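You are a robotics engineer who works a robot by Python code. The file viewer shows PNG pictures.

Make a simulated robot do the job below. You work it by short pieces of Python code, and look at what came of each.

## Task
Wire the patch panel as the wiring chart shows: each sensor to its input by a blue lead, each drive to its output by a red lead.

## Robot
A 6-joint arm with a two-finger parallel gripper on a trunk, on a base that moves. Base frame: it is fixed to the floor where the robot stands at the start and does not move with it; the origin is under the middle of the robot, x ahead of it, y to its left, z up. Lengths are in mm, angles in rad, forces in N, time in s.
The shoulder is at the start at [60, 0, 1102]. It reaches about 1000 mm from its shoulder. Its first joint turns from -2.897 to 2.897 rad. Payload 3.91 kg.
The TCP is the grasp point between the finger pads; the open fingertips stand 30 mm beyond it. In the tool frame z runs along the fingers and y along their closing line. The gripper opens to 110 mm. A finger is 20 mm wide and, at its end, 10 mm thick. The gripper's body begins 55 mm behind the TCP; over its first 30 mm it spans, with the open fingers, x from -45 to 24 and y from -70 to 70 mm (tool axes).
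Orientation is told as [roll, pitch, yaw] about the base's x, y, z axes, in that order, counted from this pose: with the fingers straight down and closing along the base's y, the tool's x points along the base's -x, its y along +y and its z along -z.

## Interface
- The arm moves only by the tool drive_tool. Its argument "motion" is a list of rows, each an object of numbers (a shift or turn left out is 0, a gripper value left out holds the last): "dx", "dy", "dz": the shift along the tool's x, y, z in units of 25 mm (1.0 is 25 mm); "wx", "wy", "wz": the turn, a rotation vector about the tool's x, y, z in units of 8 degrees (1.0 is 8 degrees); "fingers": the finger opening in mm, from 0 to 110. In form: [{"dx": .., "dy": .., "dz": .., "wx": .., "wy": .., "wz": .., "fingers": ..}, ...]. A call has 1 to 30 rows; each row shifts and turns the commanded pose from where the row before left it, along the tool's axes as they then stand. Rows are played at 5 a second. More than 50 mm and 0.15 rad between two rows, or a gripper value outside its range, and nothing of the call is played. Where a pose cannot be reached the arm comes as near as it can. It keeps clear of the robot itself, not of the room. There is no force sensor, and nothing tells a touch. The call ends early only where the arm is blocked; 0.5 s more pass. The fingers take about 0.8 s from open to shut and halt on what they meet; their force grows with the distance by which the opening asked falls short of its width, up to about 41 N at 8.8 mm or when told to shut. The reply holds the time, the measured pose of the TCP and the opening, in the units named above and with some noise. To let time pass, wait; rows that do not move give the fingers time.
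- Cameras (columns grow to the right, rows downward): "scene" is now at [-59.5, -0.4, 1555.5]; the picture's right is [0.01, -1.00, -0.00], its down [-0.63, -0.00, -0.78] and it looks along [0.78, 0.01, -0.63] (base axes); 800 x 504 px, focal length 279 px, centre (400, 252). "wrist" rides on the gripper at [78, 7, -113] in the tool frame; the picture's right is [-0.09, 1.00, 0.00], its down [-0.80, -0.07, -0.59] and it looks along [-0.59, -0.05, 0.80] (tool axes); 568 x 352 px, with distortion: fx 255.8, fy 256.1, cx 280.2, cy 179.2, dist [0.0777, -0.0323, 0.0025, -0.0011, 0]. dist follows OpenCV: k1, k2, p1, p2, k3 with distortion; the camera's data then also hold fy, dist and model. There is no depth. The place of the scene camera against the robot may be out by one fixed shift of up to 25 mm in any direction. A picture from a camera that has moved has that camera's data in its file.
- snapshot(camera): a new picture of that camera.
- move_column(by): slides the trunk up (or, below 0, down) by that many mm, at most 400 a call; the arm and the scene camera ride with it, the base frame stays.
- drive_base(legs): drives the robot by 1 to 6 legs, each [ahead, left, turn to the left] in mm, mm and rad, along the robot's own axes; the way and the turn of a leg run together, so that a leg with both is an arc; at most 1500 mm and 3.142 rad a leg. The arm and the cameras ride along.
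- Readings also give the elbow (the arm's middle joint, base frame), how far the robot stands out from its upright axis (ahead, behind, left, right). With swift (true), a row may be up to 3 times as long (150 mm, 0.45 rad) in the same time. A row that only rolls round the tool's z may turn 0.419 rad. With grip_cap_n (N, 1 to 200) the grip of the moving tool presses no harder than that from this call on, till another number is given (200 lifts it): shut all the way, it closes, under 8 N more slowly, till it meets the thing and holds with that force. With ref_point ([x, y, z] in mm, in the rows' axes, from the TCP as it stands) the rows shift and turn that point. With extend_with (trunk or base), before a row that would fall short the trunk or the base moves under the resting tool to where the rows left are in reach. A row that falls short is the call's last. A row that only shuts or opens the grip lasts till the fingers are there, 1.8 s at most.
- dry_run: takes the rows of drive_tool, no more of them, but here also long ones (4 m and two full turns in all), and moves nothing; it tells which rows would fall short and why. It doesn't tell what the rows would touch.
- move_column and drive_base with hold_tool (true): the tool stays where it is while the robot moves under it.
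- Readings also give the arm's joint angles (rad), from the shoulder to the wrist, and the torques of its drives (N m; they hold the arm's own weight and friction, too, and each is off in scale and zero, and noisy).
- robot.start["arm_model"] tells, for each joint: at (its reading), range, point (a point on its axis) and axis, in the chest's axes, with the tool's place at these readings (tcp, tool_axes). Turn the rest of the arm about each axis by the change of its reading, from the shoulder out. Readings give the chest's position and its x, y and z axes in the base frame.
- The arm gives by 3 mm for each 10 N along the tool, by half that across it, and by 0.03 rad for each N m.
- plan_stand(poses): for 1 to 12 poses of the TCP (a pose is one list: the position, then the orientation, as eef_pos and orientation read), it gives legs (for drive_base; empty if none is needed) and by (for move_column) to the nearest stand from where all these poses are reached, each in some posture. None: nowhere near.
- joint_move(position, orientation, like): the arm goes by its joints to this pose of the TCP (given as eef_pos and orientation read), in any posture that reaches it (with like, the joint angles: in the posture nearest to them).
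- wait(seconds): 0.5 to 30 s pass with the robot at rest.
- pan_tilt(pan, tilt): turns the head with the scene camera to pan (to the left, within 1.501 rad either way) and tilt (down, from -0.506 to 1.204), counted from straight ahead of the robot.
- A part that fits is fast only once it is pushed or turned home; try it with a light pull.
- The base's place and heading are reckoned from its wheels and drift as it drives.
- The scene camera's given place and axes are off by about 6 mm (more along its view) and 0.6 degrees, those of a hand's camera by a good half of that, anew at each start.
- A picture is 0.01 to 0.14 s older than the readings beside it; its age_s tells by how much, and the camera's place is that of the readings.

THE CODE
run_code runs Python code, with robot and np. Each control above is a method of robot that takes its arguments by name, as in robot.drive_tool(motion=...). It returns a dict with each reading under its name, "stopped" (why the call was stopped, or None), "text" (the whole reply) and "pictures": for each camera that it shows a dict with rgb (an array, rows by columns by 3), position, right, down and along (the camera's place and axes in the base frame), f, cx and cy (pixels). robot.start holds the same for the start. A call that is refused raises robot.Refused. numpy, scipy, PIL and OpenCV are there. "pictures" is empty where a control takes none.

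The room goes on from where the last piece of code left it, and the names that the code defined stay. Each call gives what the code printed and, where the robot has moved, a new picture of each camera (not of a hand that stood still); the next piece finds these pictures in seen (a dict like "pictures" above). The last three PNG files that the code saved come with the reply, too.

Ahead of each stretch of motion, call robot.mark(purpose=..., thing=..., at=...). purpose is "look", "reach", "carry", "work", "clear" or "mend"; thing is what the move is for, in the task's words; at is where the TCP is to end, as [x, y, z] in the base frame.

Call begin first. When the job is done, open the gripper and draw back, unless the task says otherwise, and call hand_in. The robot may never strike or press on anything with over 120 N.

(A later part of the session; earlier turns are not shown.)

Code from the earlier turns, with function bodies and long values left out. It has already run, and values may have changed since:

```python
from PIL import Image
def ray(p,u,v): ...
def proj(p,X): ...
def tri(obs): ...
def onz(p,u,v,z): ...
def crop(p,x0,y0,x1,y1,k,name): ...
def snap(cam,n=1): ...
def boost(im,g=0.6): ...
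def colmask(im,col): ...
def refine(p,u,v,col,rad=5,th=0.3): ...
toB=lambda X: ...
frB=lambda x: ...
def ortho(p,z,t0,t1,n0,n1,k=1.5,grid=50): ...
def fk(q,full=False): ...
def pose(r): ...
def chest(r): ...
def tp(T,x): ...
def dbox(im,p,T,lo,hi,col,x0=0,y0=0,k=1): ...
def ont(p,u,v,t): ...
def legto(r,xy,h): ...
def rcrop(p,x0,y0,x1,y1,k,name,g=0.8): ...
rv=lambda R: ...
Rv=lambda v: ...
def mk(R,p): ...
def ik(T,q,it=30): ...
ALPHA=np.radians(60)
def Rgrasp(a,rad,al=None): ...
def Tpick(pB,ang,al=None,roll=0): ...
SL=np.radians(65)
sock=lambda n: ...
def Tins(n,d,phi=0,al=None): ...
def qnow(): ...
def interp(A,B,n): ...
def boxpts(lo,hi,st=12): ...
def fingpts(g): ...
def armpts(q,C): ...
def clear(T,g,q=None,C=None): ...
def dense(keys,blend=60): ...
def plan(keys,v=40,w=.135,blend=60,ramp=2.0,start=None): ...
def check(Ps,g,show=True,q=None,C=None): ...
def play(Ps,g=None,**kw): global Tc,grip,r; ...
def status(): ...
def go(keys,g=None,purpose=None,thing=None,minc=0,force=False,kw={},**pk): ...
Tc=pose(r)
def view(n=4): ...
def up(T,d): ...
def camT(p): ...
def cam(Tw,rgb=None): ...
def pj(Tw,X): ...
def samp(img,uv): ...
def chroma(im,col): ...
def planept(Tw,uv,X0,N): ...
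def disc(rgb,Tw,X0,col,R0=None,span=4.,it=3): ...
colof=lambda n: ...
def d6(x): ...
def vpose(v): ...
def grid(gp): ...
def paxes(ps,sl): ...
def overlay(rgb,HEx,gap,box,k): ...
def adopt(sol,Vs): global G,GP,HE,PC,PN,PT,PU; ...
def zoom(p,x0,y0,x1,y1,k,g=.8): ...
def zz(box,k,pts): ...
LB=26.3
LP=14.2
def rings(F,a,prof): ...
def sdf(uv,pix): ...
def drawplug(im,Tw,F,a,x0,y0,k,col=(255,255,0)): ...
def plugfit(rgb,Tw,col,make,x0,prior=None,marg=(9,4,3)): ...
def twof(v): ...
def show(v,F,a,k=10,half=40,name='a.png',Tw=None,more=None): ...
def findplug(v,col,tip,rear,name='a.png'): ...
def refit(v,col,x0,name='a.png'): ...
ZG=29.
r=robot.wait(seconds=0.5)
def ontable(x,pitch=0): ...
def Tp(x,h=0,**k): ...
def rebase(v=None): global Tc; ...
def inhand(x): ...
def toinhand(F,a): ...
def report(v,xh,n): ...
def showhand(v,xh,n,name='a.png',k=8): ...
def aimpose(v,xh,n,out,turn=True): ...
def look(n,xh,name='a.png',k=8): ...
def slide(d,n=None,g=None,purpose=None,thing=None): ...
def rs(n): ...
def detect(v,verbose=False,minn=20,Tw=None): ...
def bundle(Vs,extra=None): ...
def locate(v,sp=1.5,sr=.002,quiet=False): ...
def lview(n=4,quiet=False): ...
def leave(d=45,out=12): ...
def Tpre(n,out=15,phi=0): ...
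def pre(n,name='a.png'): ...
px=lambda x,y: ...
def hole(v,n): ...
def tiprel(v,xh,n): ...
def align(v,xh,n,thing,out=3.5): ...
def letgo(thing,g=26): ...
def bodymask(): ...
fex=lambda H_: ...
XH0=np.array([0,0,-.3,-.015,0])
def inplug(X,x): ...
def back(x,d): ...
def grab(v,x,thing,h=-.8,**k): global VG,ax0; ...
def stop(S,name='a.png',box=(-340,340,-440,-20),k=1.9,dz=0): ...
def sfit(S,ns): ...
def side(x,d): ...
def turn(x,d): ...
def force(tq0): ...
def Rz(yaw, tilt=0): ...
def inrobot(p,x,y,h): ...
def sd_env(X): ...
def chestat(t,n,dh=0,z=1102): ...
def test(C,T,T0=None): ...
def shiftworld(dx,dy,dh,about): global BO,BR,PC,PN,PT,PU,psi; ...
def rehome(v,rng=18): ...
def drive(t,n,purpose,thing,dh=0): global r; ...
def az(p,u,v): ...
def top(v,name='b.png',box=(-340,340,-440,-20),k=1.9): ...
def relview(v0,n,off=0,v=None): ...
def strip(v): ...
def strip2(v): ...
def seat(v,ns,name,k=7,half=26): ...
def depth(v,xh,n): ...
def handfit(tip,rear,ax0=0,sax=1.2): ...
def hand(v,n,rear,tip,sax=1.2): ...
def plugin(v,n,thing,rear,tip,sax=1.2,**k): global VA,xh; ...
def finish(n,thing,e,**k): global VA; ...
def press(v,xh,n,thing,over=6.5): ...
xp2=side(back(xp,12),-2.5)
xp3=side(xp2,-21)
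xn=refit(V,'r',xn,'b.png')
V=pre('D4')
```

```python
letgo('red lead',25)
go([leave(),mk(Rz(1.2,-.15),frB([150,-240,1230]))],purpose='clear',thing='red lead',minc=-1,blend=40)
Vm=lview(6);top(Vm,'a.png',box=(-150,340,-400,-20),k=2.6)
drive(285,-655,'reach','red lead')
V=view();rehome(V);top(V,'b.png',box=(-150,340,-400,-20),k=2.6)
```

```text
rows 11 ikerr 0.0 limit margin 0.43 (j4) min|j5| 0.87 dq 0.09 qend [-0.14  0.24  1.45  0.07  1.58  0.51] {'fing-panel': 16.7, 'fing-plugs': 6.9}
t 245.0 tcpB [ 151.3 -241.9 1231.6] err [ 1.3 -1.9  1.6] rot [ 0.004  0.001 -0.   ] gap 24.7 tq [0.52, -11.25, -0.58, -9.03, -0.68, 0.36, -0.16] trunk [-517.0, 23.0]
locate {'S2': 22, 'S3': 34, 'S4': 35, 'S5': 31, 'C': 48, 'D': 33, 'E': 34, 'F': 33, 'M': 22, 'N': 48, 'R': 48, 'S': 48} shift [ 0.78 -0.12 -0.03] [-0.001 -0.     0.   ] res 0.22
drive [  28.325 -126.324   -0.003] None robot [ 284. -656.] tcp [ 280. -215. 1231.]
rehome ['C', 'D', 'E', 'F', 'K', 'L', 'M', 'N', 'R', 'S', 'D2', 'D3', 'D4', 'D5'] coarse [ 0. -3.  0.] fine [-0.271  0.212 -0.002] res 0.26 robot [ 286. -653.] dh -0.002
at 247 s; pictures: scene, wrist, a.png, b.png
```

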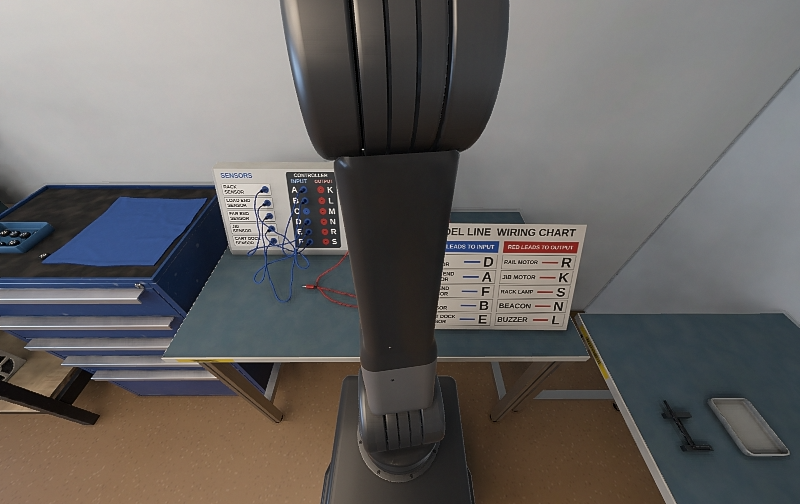

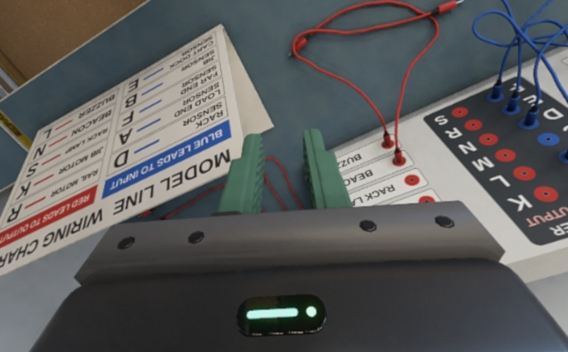

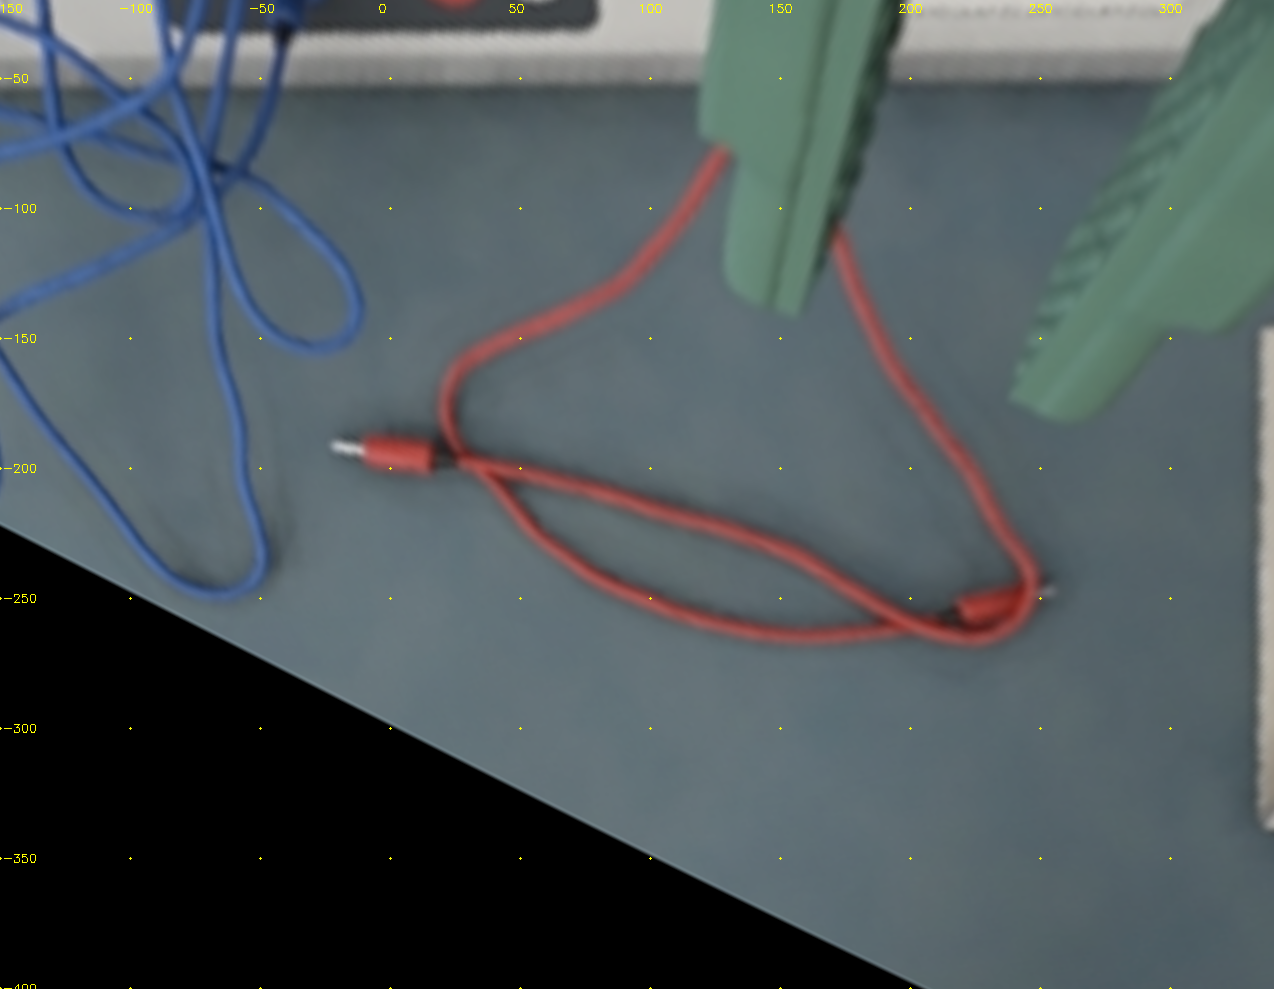

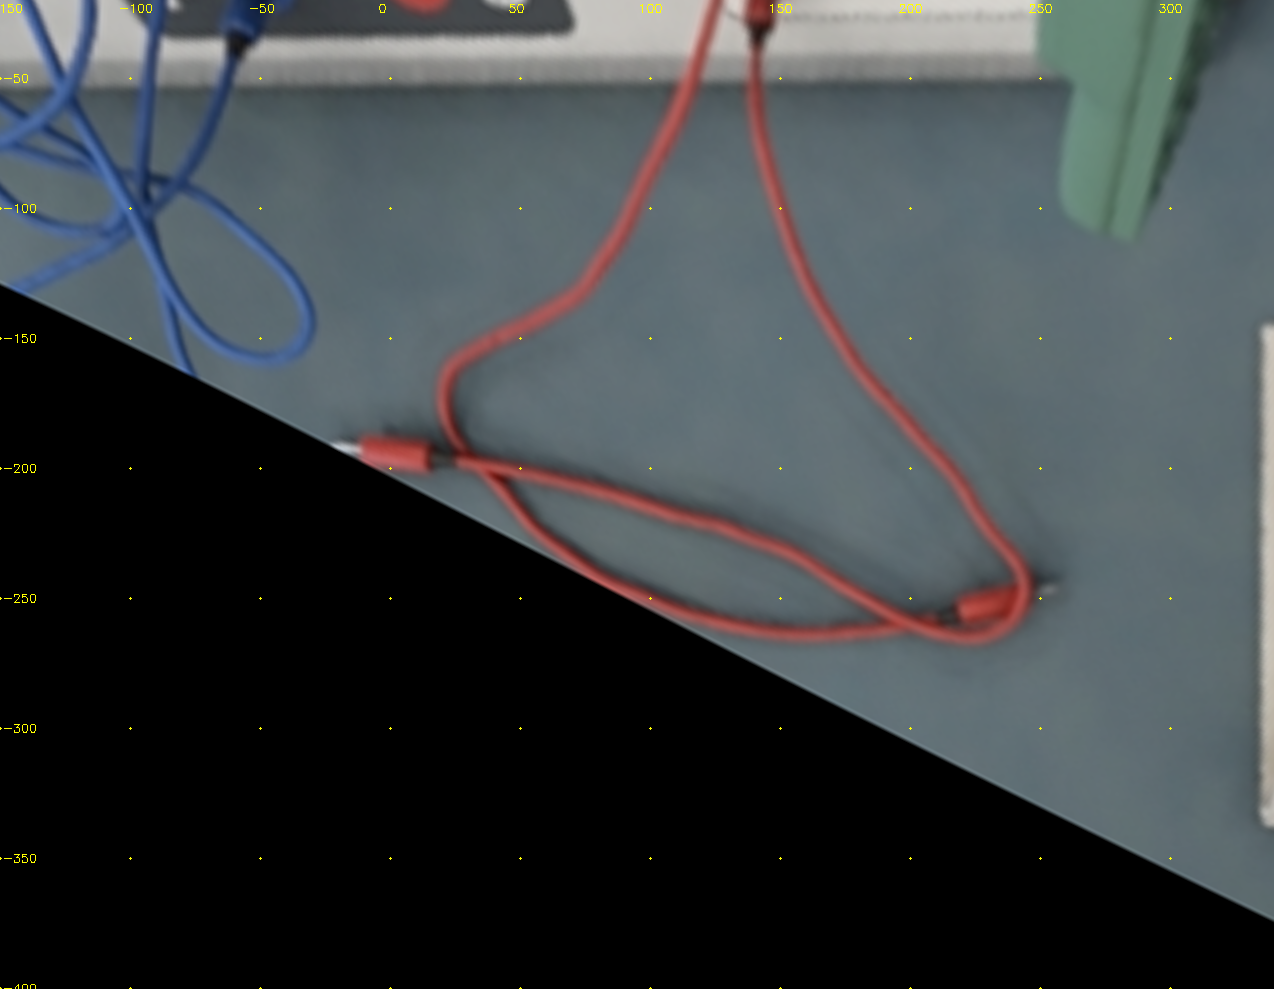

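```python
rebase(V);xm=np.array([493,-36,-1.53])
keys=[mk(Rz(0,.1),frB([430,-50,1230])),mk(Rz(-1.2,.4),frB([490,-15,1100])),Tp(xm,50)]
check(plan(keys+[Tp(xm,0)],blend=90),25)
go(keys,purpose='reach',thing='red lead',minc=15,blend=90,v=35,w=.14)
V=lview();xn=refit(V,'r',xm)
```

```text
rows 26 ikerr 0.0 limit margin 0.07 (j5) min|j5| 1.51 dq 0.12 qend [ 0.2   1.31  0.75 -0.12  1.6   2.93] {'fing-table': 0.1}
rows 24 ikerr 0.0 limit margin 0.08 (j5) min|j5| 1.51 dq 0.13 qend [ 0.2   1.23  0.76 -0.12  1.66  2.92] {}
t 252.3 tcpB [491.9 -19.3 931.3] err [-0.5  2.3  0.2] rot [-0.002 -0.001 -0.001] gap 24.7 tq [-0.24, -29.65, -0.65, -6.92, -0.77, 0.56, -0.09] trunk [-517.0, 23.0]
no sockets
plug [492.098 -34.317  -1.522] from [493.   -36.    -1.53] rms 0.198
at 252 s; pictures: scene, wrist, a.png
```

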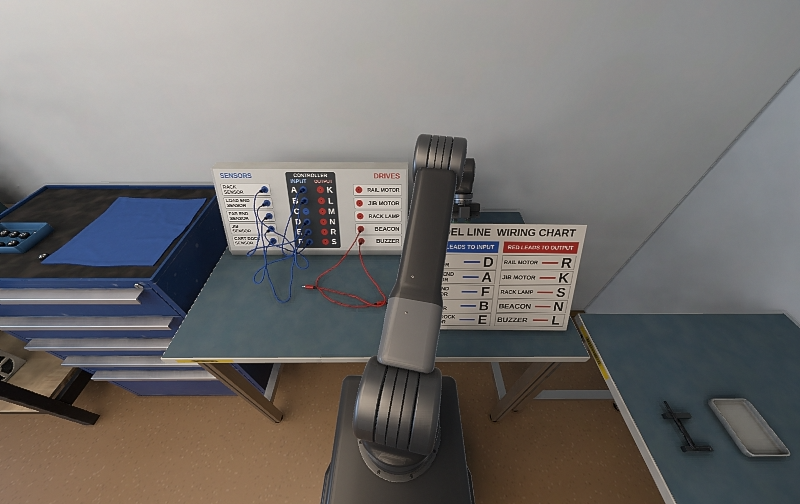

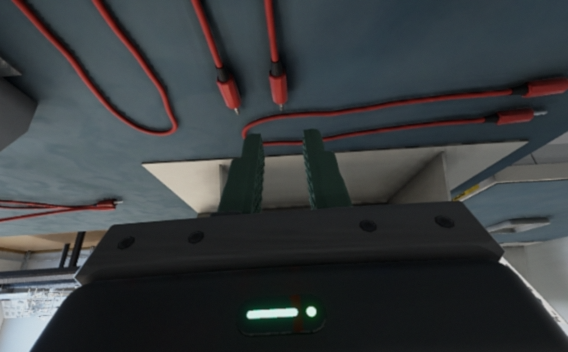

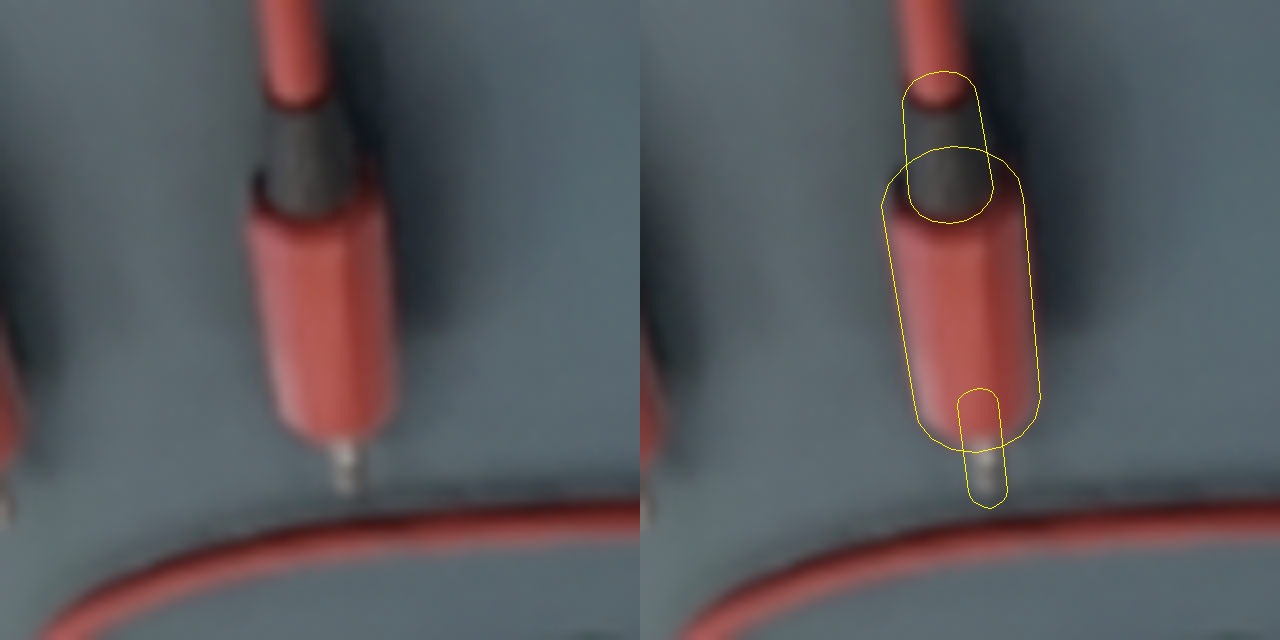

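```python
import inspect
V=lview();xn=refit(V,'r',xn)
Image.fromarray(V['rgb']).resize((1136,704),Image.LANCZOS).save('b.png')
s=snap('scene',4);Image.fromarray(s['rgb']).resize((1600,1008),Image.LANCZOS).save('c.png')
print(toB(Tc[:3,3]),qnow())
```

```text
no sockets
plug [492.095 -34.305  -1.522] from [492.098 -34.317  -1.522] rms 0.198
[492.409 -21.512 931.115] [ 0.195  1.227  0.759 -0.119  1.663  2.923]
at 252 s; pictures: a.png, b.png, c.png
```

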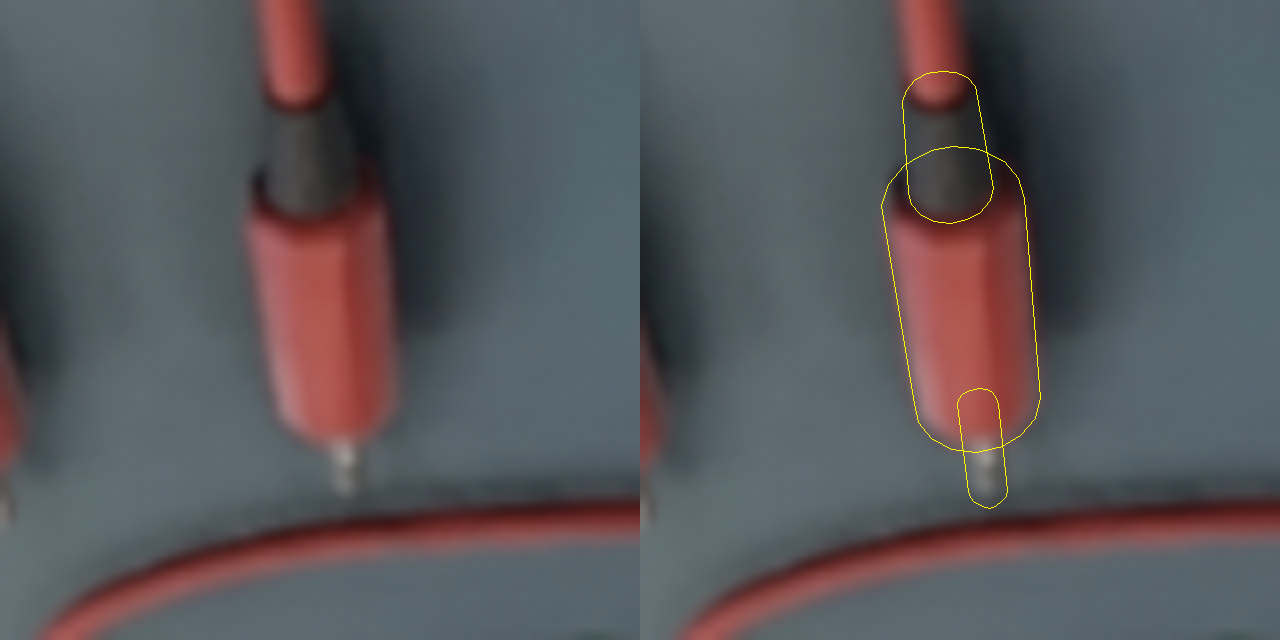

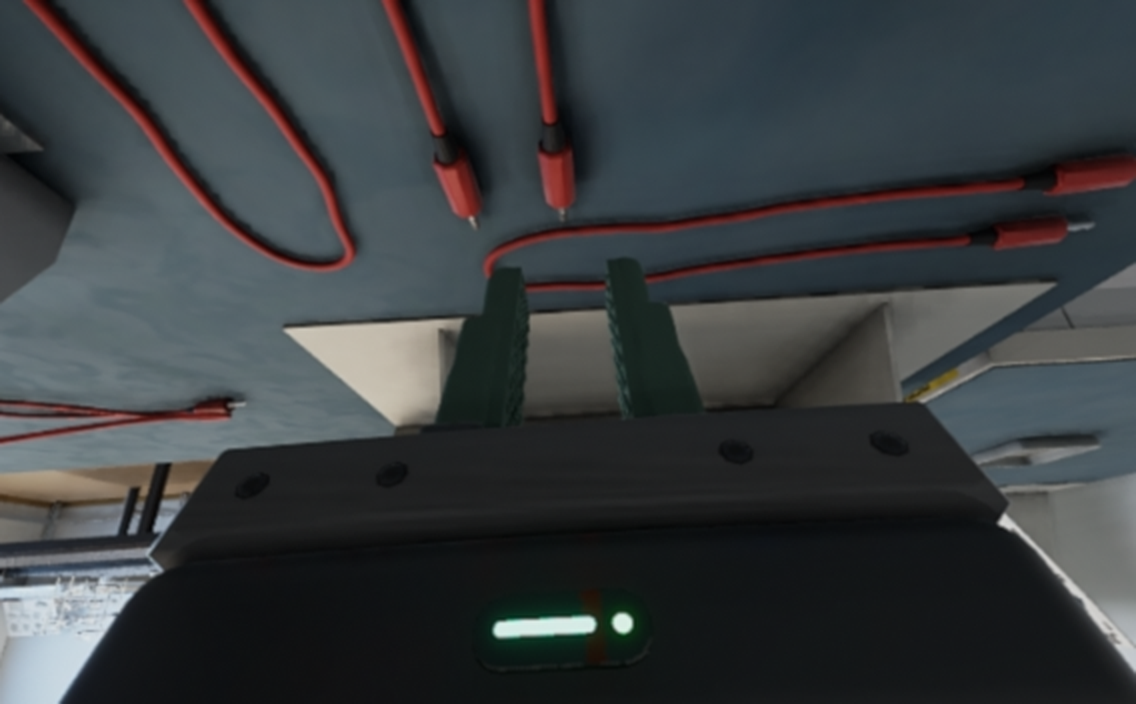

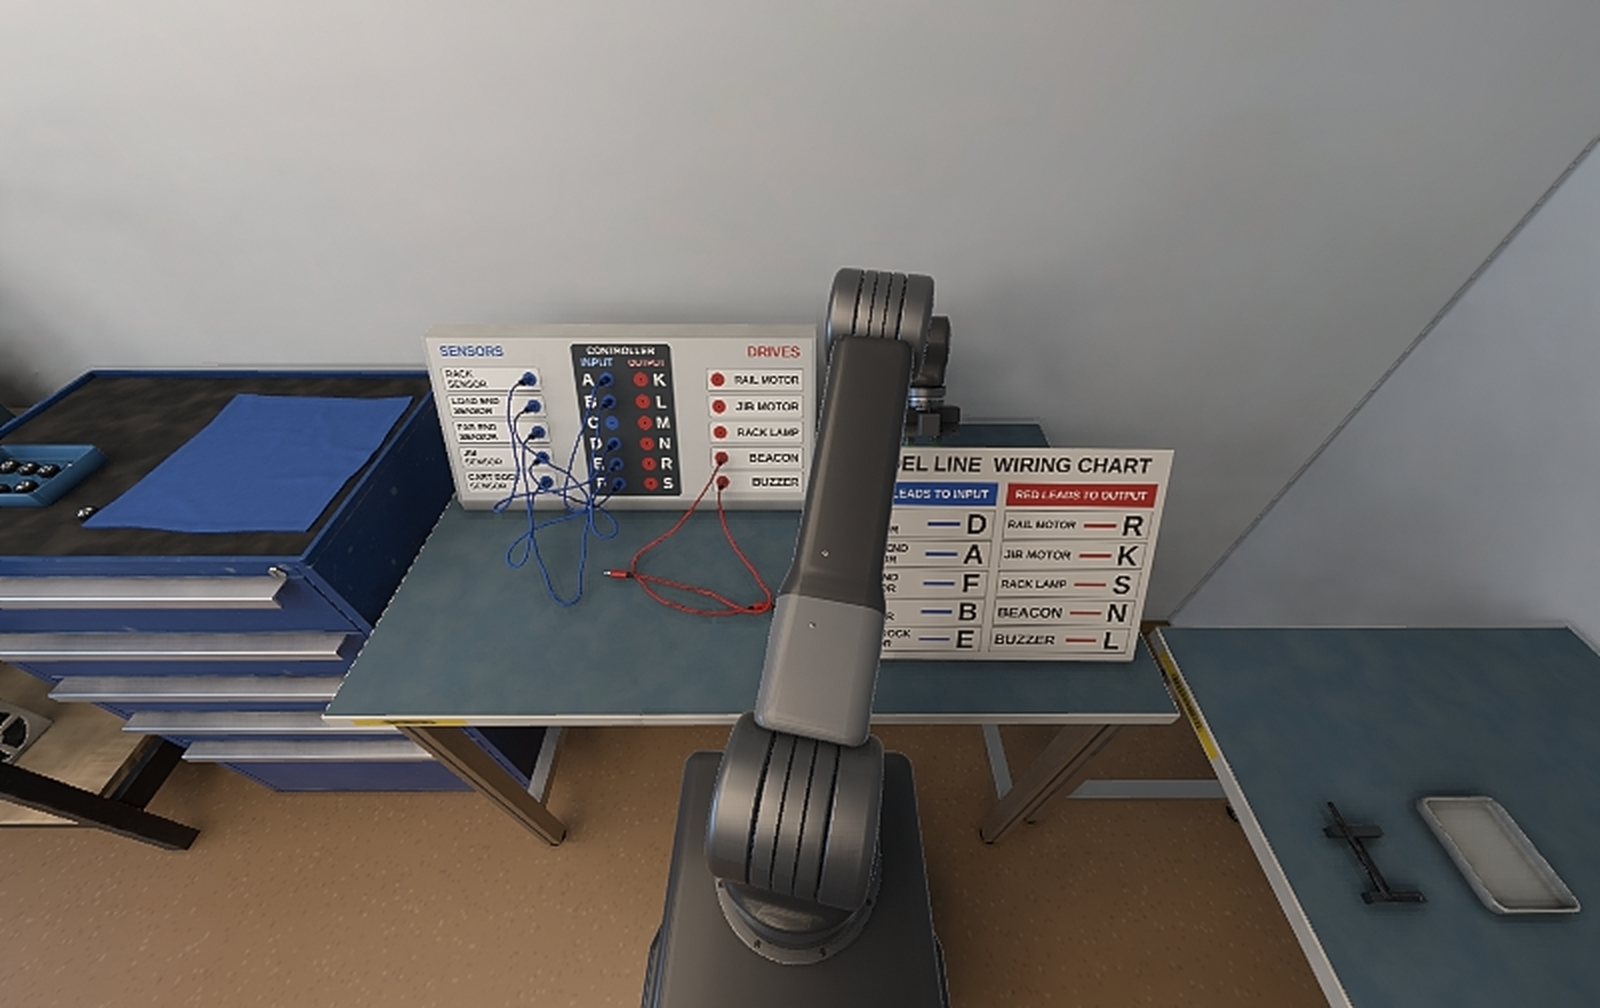

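```python
grab(V,xn,'red lead')
print(ALPHA,ZG,XH0,SL,LP,LB)
print({n:toB(sock(n)).round(0) for n in ['D1','D3','D5','K','S']})
```

```text
rows 5 ikerr 0.0 limit margin 0.08 (j5) min|j5| 1.59 dq 0.02 qend [ 0.2   1.3   0.76 -0.12  1.59  2.93] {'fing-table': -0.7}
t 253.6 tcpB [490.6 -19.3 881.7] err [-0.8  0.5  1.4] rot [-0.002 -0.001 -0.002] gap 24.7 tq [0.71, -27.95, -0.61, -5.4, -0.51, 0.68, -0.11] trunk [-517.0, 23.0]
t 254.4 tcpB [489.8 -18.3 882. ] err [-1.6  1.5  1.7] rot [-0.002 -0.001 -0.003] gap 9.7 tq [0.54, -27.92, -0.72, -6.45, -0.71, 0.41, -0.13] trunk [-517.0, 23.0]
no sockets
from table [ 1.582 -1.089  0.578 -0.002 -0.003]
1.0471975511965976 29.0 [ 0.     0.    -0.3   -0.015  0.   ] 1.1344640137963142 14.2 26.3
{'D1': array([ 155.,   37., 1062.]), 'D3': array([155.,   1., 984.]), 'D5': array([156., -36., 905.]), 'K': array([  32.,   36., 1062.]), 'S': array([ 33., -38., 903.])}
at 254 s; pictures: scene, wrist
```

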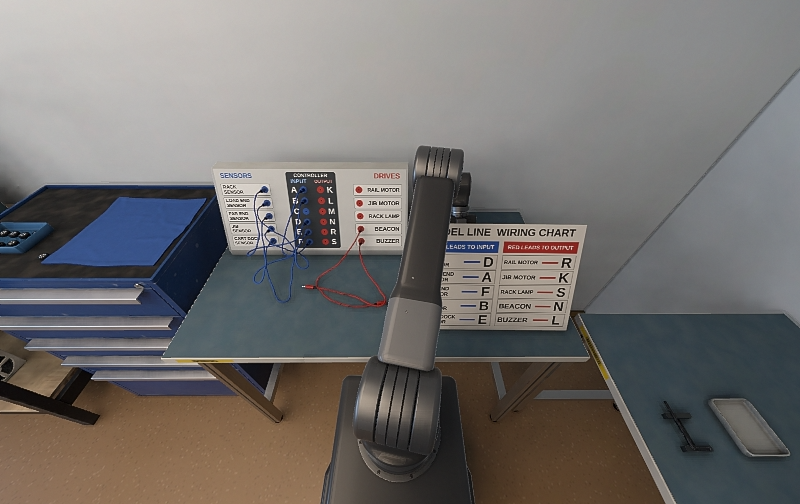

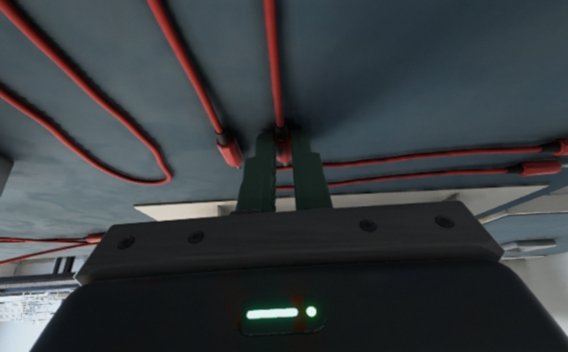

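```python
keys=[(up(Tc,120),50),(mk(Rz(-.9,.55),frB([490,-5,1140])),60),(mk(Rz(0,.6),frB([490,-10,1280])),60),(mk(Rz(.8,.75),frB([485,-25,1400])),60),mk(Rz(np.pi/2,.95),frB([470,-40,1490]))]
Ps=plan(keys,v=32,w=.135);ck=check(Ps,12);print(ck['Q'][::3].round(2))
```

```text
rows 29 ikerr 0.0 limit margin 0.08 (j5) min|j5| 0.99 dq 0.20 qend [ 0.3   0.26  0.9   0.28  1.06 -0.31] {'fing-table': 11.4}
[[ 0.19  1.3   0.75 -0.12  1.6   2.92]
 [ 0.19  1.21  0.76 -0.12  1.69  2.91]
 [ 0.17  1.09  0.73 -0.21  1.81  2.75]
 [ 0.12  0.98  0.74 -0.38  1.82  2.37]
 [ 0.08  0.85  0.82 -0.51  1.72  2.02]
 [ 0.06  0.71  0.92 -0.59  1.57  1.67]
 [ 0.05  0.56  1.01 -0.62  1.38  1.32]
 [ 0.08  0.42  1.06 -0.55  1.18  0.93]
 [ 0.14  0.31  1.05 -0.31  1.02  0.45]
 [ 0.25  0.26  0.96  0.12  1.01 -0.13]]
at 254 s; pictures: none, as the robot has not moved
```

```python
go(keys,purpose='carry',thing='red lead',v=32,w=.135,minc=-2)
s=snap('scene',4);Image.fromarray(s['rgb']).resize((1600,1008),Image.LANCZOS).save('c.png')
V=view();Image.fromarray(boost(V['rgb'],.8)).resize((1136,704),Image.LANCZOS).save('b.png')
```

```text
rows 29 ikerr 0.0 limit margin 0.08 (j5) min|j5| 0.99 dq 0.20 qend [ 0.3   0.26  0.9   0.28  1.06 -0.31] {'fing-table': 11.4}
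t 261.3 tcpB [ 472.3  -44.1 1486.5] err [ 2.3 -4.1 -3.5] rot [ 0.003 -0.003  0.007] gap 9.7 tq [0.38, -14.09, -0.8, -10.18, -0.44, -0.78, -0.1] trunk [-517.0, 23.0]
at 262 s; pictures: scene, wrist, c.png, b.png
```

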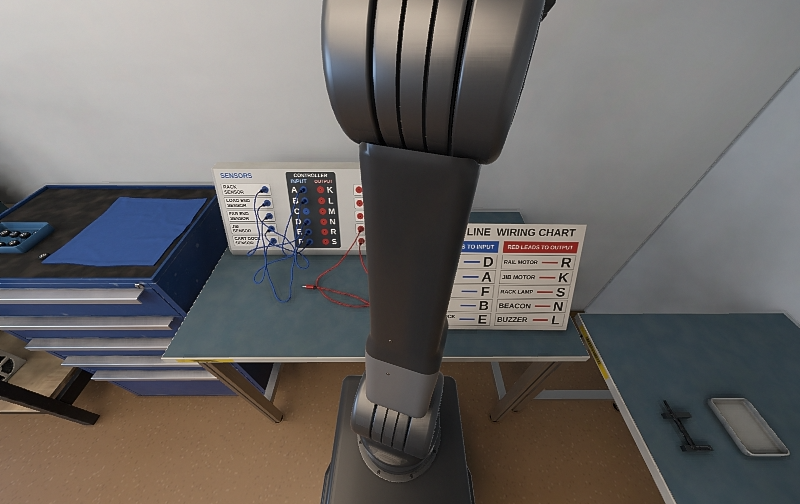

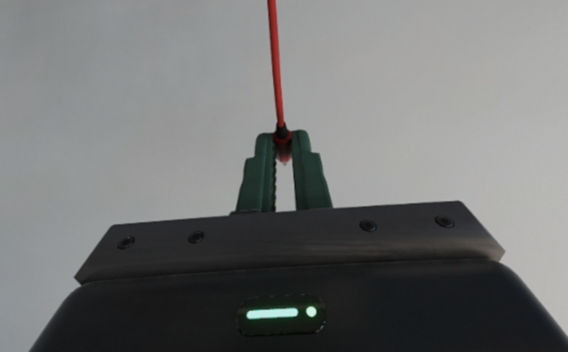

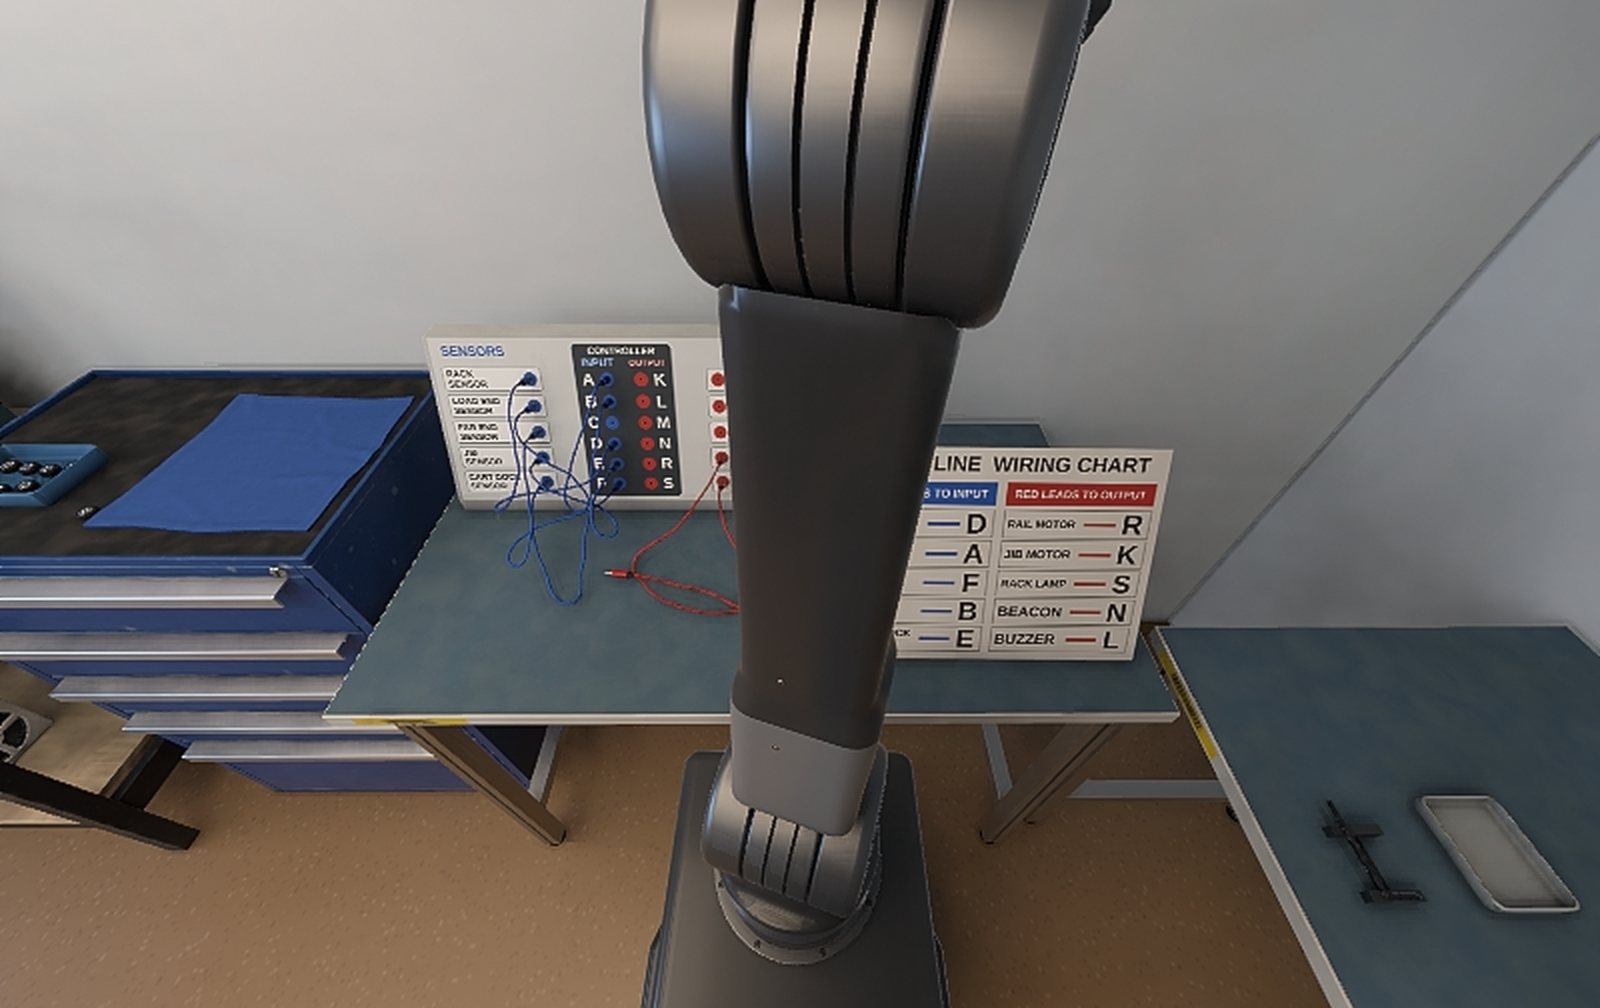

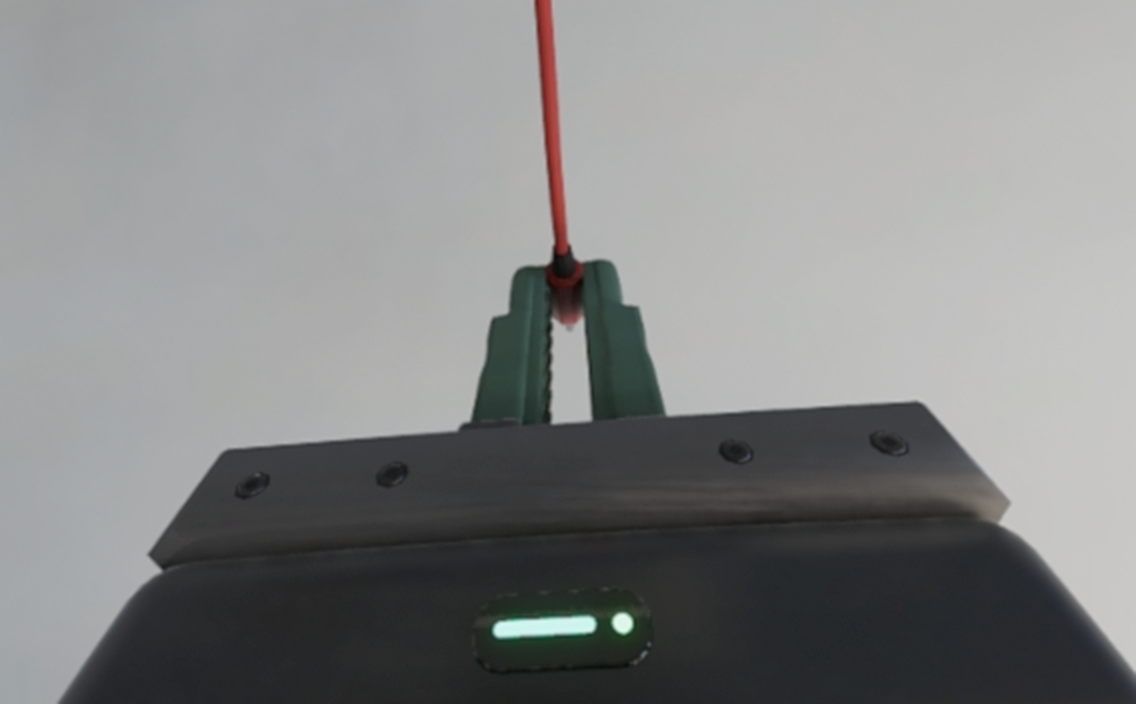

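```python
R_=Rz(np.pi/2,.95)
k1=[(mk(R_,frB([255,-45,1490])),70),mk(R_,frB([255,-285,1420]))]
P1=plan(k1,v=28,w=.12);ck=check(P1,12);print(ck['Q'][::3].round(2))
k2=[(mk(R_,frB([235,-290,1340])),40),(mk(R_,frB([120,-260,1180])),70),(Tpre('S',70,.35),30),Tpre('S',15,.35)]
P2=plan(k2,v=28,w=.12,start=P1[-1]);ck2=check(P2,12,q=ck['Q'][-1]);print(ck2['Q'][::3].round(2));print(toB(P2[-1][:3,3]))
```

```text
rows 18 ikerr 0.0 limit margin 0.88 (j2) min|j5| 0.90 dq 0.08 qend [-0.6  -0.42  1.77 -0.57  1.01  0.71] {}
[[ 0.3   0.25  0.92  0.29  1.05 -0.32]
 [ 0.16  0.22  0.98  0.16  1.01 -0.18]
 [-0.05  0.17  1.06 -0.05  0.96  0.05]
 [-0.25  0.09  1.21 -0.25  0.92  0.3 ]
 [-0.34 -0.09  1.45 -0.35  0.9   0.42]
 [-0.46 -0.29  1.65 -0.46  0.93  0.57]
 [-0.6  -0.42  1.77 -0.57  1.01  0.71]]
rows 24 ikerr 0.0 limit margin 0.38 (j2) min|j5| 0.31 dq 0.36 qend [-0.48  0.84  1.42  0.35  0.68  0.38] {}
[[-0.6  -0.42  1.77 -0.57  1.01  0.71]
 [-0.67 -0.43  1.94 -0.68  0.93  0.88]
 [-0.76 -0.35  2.12 -0.9   0.8   1.22]
 [-0.81 -0.17  2.24 -1.19  0.68  1.64]
 [-0.76  0.06  2.26 -1.4   0.54  1.94]
 [-0.68  0.27  2.15 -1.13  0.34  1.76]
 [-0.64  0.49  1.86 -0.17  0.38  0.89]
 [-0.53  0.72  1.57  0.33  0.62  0.43]
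 [-0.48  0.84  1.42  0.35  0.68  0.38]]
[ 41.518 -80.27  949.356]
at 262 s; pictures: none, as the robot has not moved
```

```python
k1=[(mk(R_,frB([255,-45,1490])),70),mk(Rz(np.pi/2,.85),frB([255,-280,1420]))]
go(k1,purpose='carry',thing='red lead',v=28,w=.12)
s=snap('scene',4);Image.fromarray(s['rgb']).resize((1600,1008),Image.LANCZOS).save('c.png')
k2=[(mk(Rz(np.pi/2,.8),frB([235,-285,1340])),40),(mk(Rz(np.pi/2,.7),frB([120,-255,1180])),70),(Tpre('S',70,.35),30),Tpre('S',15,.35)]
P2=plan(k2,v=28,w=.12);ck2=check(P2,12);print(ck2['Q'][::3].round(2))
```

```text
rows 18 ikerr 0.0 limit margin 0.88 (j2) min|j5| 0.94 dq 0.08 qend [-0.56 -0.37  1.69 -0.46  1.1   0.61] {}
t 266.3 tcpB [ 255.3 -192.5 1446.3] err [ 0.3 87.5 26.3] rot [-0.002 -0.044  0.005] gap 9.7 tq [0.4, -2.97, -0.72, -10.45, -1.11, -0.73, -0.1] trunk [-517.0, 23.0]
rows 23 ikerr 0.0 limit margin 0.55 (j2) min|j5| 0.48 dq 0.20 qend [-0.48  0.84  1.41  0.35  0.68  0.38] {}
[[-0.38 -0.17  1.51 -0.36  0.98  0.46]
 [-0.62 -0.37  1.83 -0.51  1.03  0.73]
 [-0.73 -0.29  1.99 -0.62  0.91  0.98]
 [-0.81 -0.12  2.09 -0.75  0.78  1.25]
 [-0.78  0.1   2.09 -0.75  0.6   1.36]
 [-0.69  0.33  1.95 -0.39  0.48  1.07]
 [-0.59  0.56  1.73  0.11  0.53  0.63]
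 [-0.5   0.78  1.49  0.35  0.66  0.4 ]]
at 266 s; pictures: scene, wrist, c.png
```

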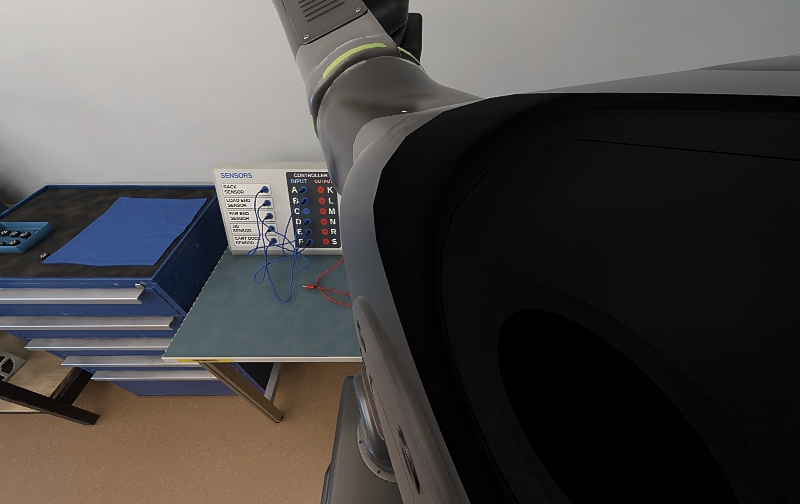

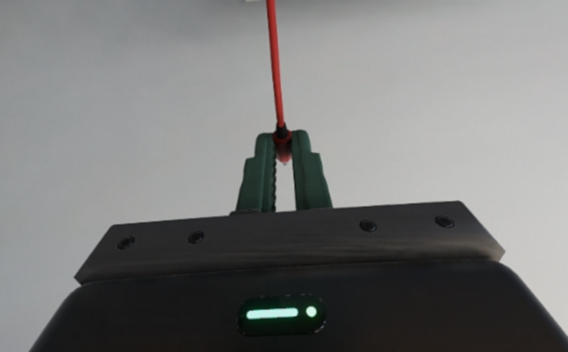

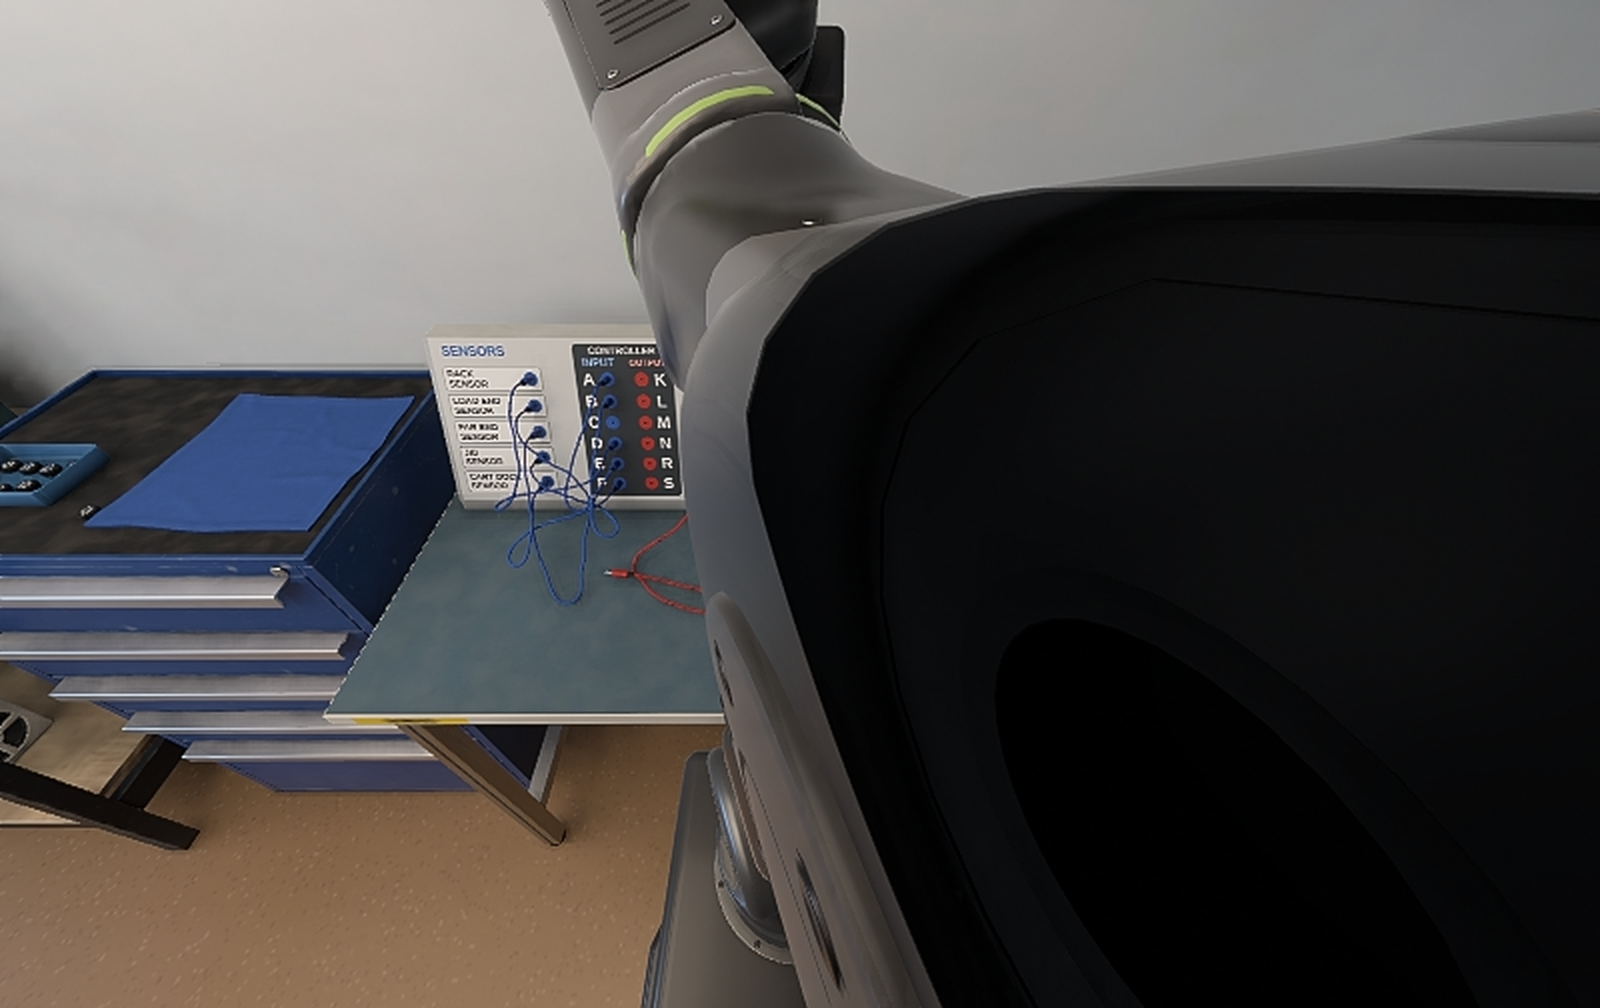

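```python
print(r['text']); print(qnow(), toB(chest(r)[:3,3]))
```

```text
clock: 266.3
eef_pos: [1048.8, -34.9, 1446.3]
orientation: [0.008, -0.894, 0.872]
finger_gap: 9.7
joint angles: [-0.382, -0.171, 0.0, 1.508, -0.356, 0.977, 0.456]
joint torques: [0.4, -2.97, -0.72, -10.45, -1.11, -0.73, -0.1]
elbow: [780.1, -481.7, 1516.6]
out of reach, approached as far as the arm can: row 14 (row 14: the arm would meet the robot's body; short by 14.0 mm and 0.0 rad)
joints allow a turn about the tool's z of: [2.443, -3.316]
trunk travel left (down, up): [-517.0, 23.0]
robot x, y, heading: [779.2, -408.9, 0.878]
stands out: [489.0, 280.0, 280.0, 280.0]
chest position: [780.0, -409.2, 1101.7]
chest axes: [[0.6384, 0.7697, 0.0001], [-0.7697, 0.6384, 0.0], [-0.0001, -0.0001, 1.0]]
head pan, tilt: [0.0, 0.801]
[-0.382 -0.171  1.508 -0.356  0.977  0.456] [ 286.55  -652.226 1101.7  ]
at 266 s; pictures: none, as the robot has not moved
```

```python
rebase()
def rows_of(Ps,A=None):
    A=Tc if A is None else A;rows=[]
    for B in Ps:
        d=A[:3,:3].T@(B[:3,3]-A[:3,3])/25;w=rv(A[:3,:3].T@B[:3,:3])/np.radians(8)
        rows.append(dict(zip(('dx','dy','dz','wx','wy','wz'),map(float,np.r_[d,w]))));A=B
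    return rows
def dry(Ps):
    P=Ps if len(Ps)<=30 else [Ps[i] for i in np.linspace(0,len(Ps)-1,30).round().astype(int)]
    print(robot.dry_run(motion=rows_of(P))['text'][:600])
k2=[(mk(Rz(np.pi/2,.42),frB([235,-270,1350])),40),(mk(Rz(np.pi/2,.5),frB([120,-255,1180])),70),(Tpre('S',70,.35),30),Tpre('S',15,.35)]
P2=plan(k2,v=28,w=.12);ck2=check(P2,12);print(ck2['Q'][::2].round(2));dry(P2)
```

```text
rows 25 ikerr 0.0 limit margin 0.71 (j4) min|j5| 0.59 dq 0.11 qend [-0.48  0.84  1.41  0.35  0.68  0.38] {}
[[-0.38 -0.17  1.51 -0.36  0.98  0.46]
 [-0.4  -0.18  1.52 -0.32  1.07  0.45]
 [-0.45 -0.18  1.55 -0.25  1.24  0.46]
 [-0.51 -0.17  1.63 -0.22  1.3   0.53]
 [-0.61 -0.14  1.75 -0.27  1.18  0.67]
 [-0.7  -0.08  1.85 -0.34  1.03  0.82]
 [-0.76  0.01  1.93 -0.41  0.89  0.97]
 [-0.75  0.13  1.94 -0.39  0.75  1.01]
 [-0.69  0.28  1.89 -0.25  0.65  0.92]
 [-0.63  0.42  1.8  -0.05  0.6   0.76]
 [-0.58  0.57  1.69  0.16  0.6   0.58]
 [-0.52  0.72  1.56  0.33  0.64  0.43]
 [-0.48  0.82  1.44  0.35  0.67  0.38]]
would fall short: row 2, 3 (row 2: the arm would meet the robot's body; short by 11.0 mm and 0.035 rad; another posture of the arm reaches the last pose; with extend_with the robot looks for a place from which the rows are in reach)
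at 269 s; pictures: scene, wrist
```

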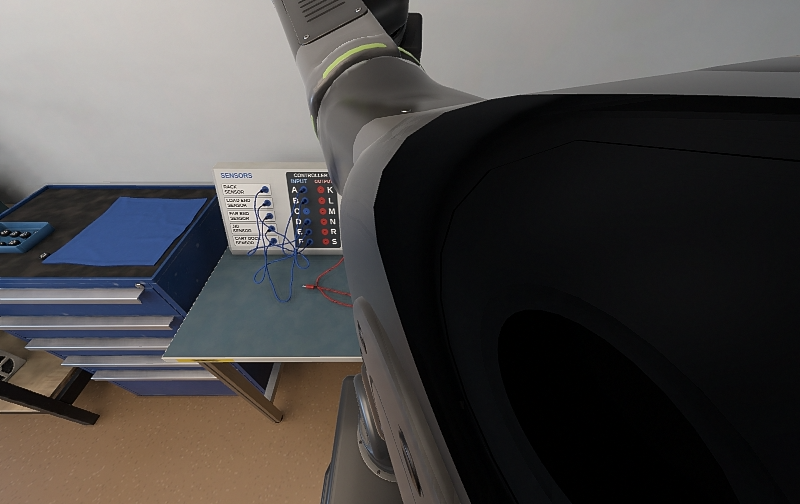

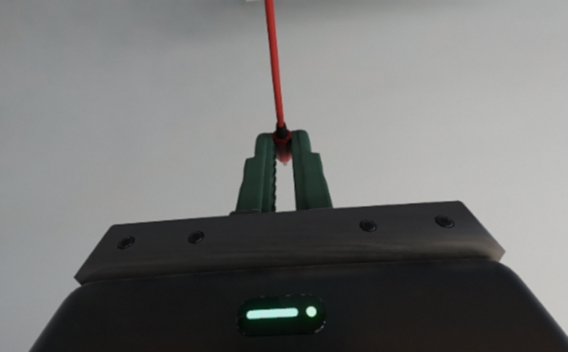

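```python
k2=[(mk(Rz(np.pi/2,.55),frB([252,-222,1400])),30),(mk(Rz(np.pi/2,.35),frB([232,-270,1345])),40),(mk(Rz(np.pi/2,.48),frB([120,-258,1180])),70),(Tpre('S',70,.35),30),Tpre('S',15,.35)]
P2=plan(k2,v=28,w=.12);ck2=check(P2,12);print(ck2['Q'][:12].round(2));dry(P2)
```

```text
rows 26 ikerr 0.0 limit margin 0.63 (j4) min|j5| 0.60 dq 0.11 qend [-0.48  0.84  1.41  0.35  0.68  0.38] {}
[[-0.38 -0.17  1.51 -0.36  0.98  0.46]
 [-0.38 -0.16  1.5  -0.33  1.02  0.44]
 [-0.38 -0.16  1.48 -0.29  1.09  0.42]
 [-0.38 -0.14  1.46 -0.24  1.2   0.39]
 [-0.39 -0.13  1.46 -0.2   1.3   0.39]
 [-0.41 -0.13  1.49 -0.18  1.36  0.41]
 [-0.45 -0.14  1.54 -0.17  1.38  0.45]
 [-0.5  -0.14  1.6  -0.18  1.36  0.51]
 [-0.55 -0.13  1.66 -0.2   1.29  0.57]
 [-0.6  -0.12  1.73 -0.23  1.21  0.65]
 [-0.65 -0.1   1.78 -0.27  1.13  0.72]
 [-0.7  -0.07  1.84 -0.31  1.06  0.81]]
every row is in reach
at 271 s; pictures: scene, wrist
```

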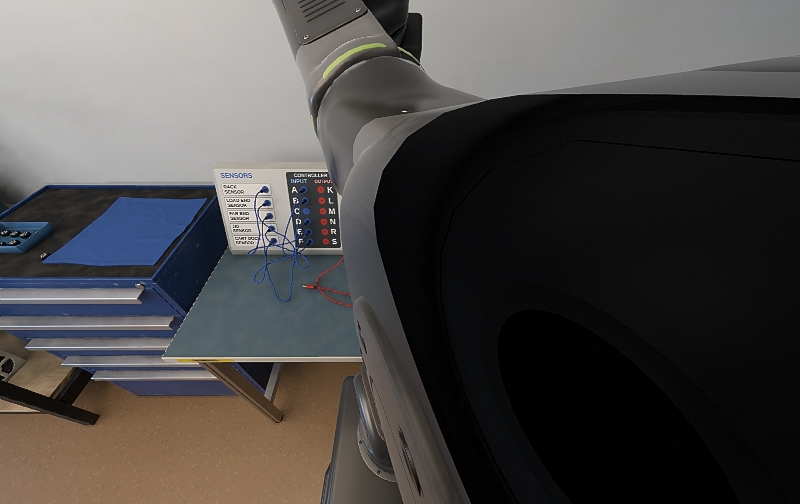

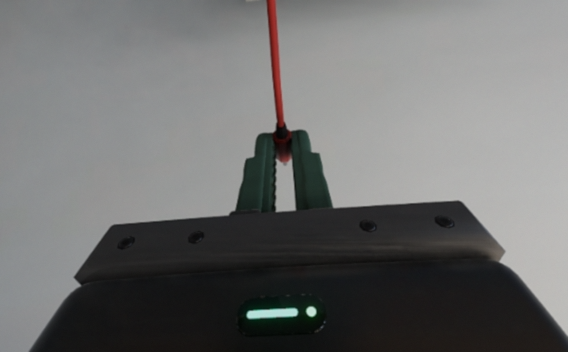

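```python
go(k2,purpose='carry',thing='red lead',v=28,w=.12,minc=-2)
V=pre('S')
s=snap('scene',4);Image.fromarray(s['rgb']).resize((1600,1008),Image.LANCZOS).save('c.png')
```

```text
rows 26 ikerr 0.0 limit margin 0.63 (j4) min|j5| 0.60 dq 0.11 qend [-0.48  0.84  1.41  0.35  0.68  0.38] {}
t 276.9 tcpB [ 43.2 -81.5 948.9] err [ 1.7 -1.3 -0.5] rot [ 0.007  0.001 -0.   ] gap 9.7 tq [0.09, -22.25, -0.59, -6.07, -0.46, 0.01, -0.08] trunk [-517.0, 23.0]
locate {'S4': 36, 'S5': 24, 'E': 33, 'F': 36, 'S': 24} shift [ 1.23 -0.71  0.82] [-0.001 -0.     0.001] res 0.15
at 277 s; pictures: scene, wrist, a.png, c.png
```

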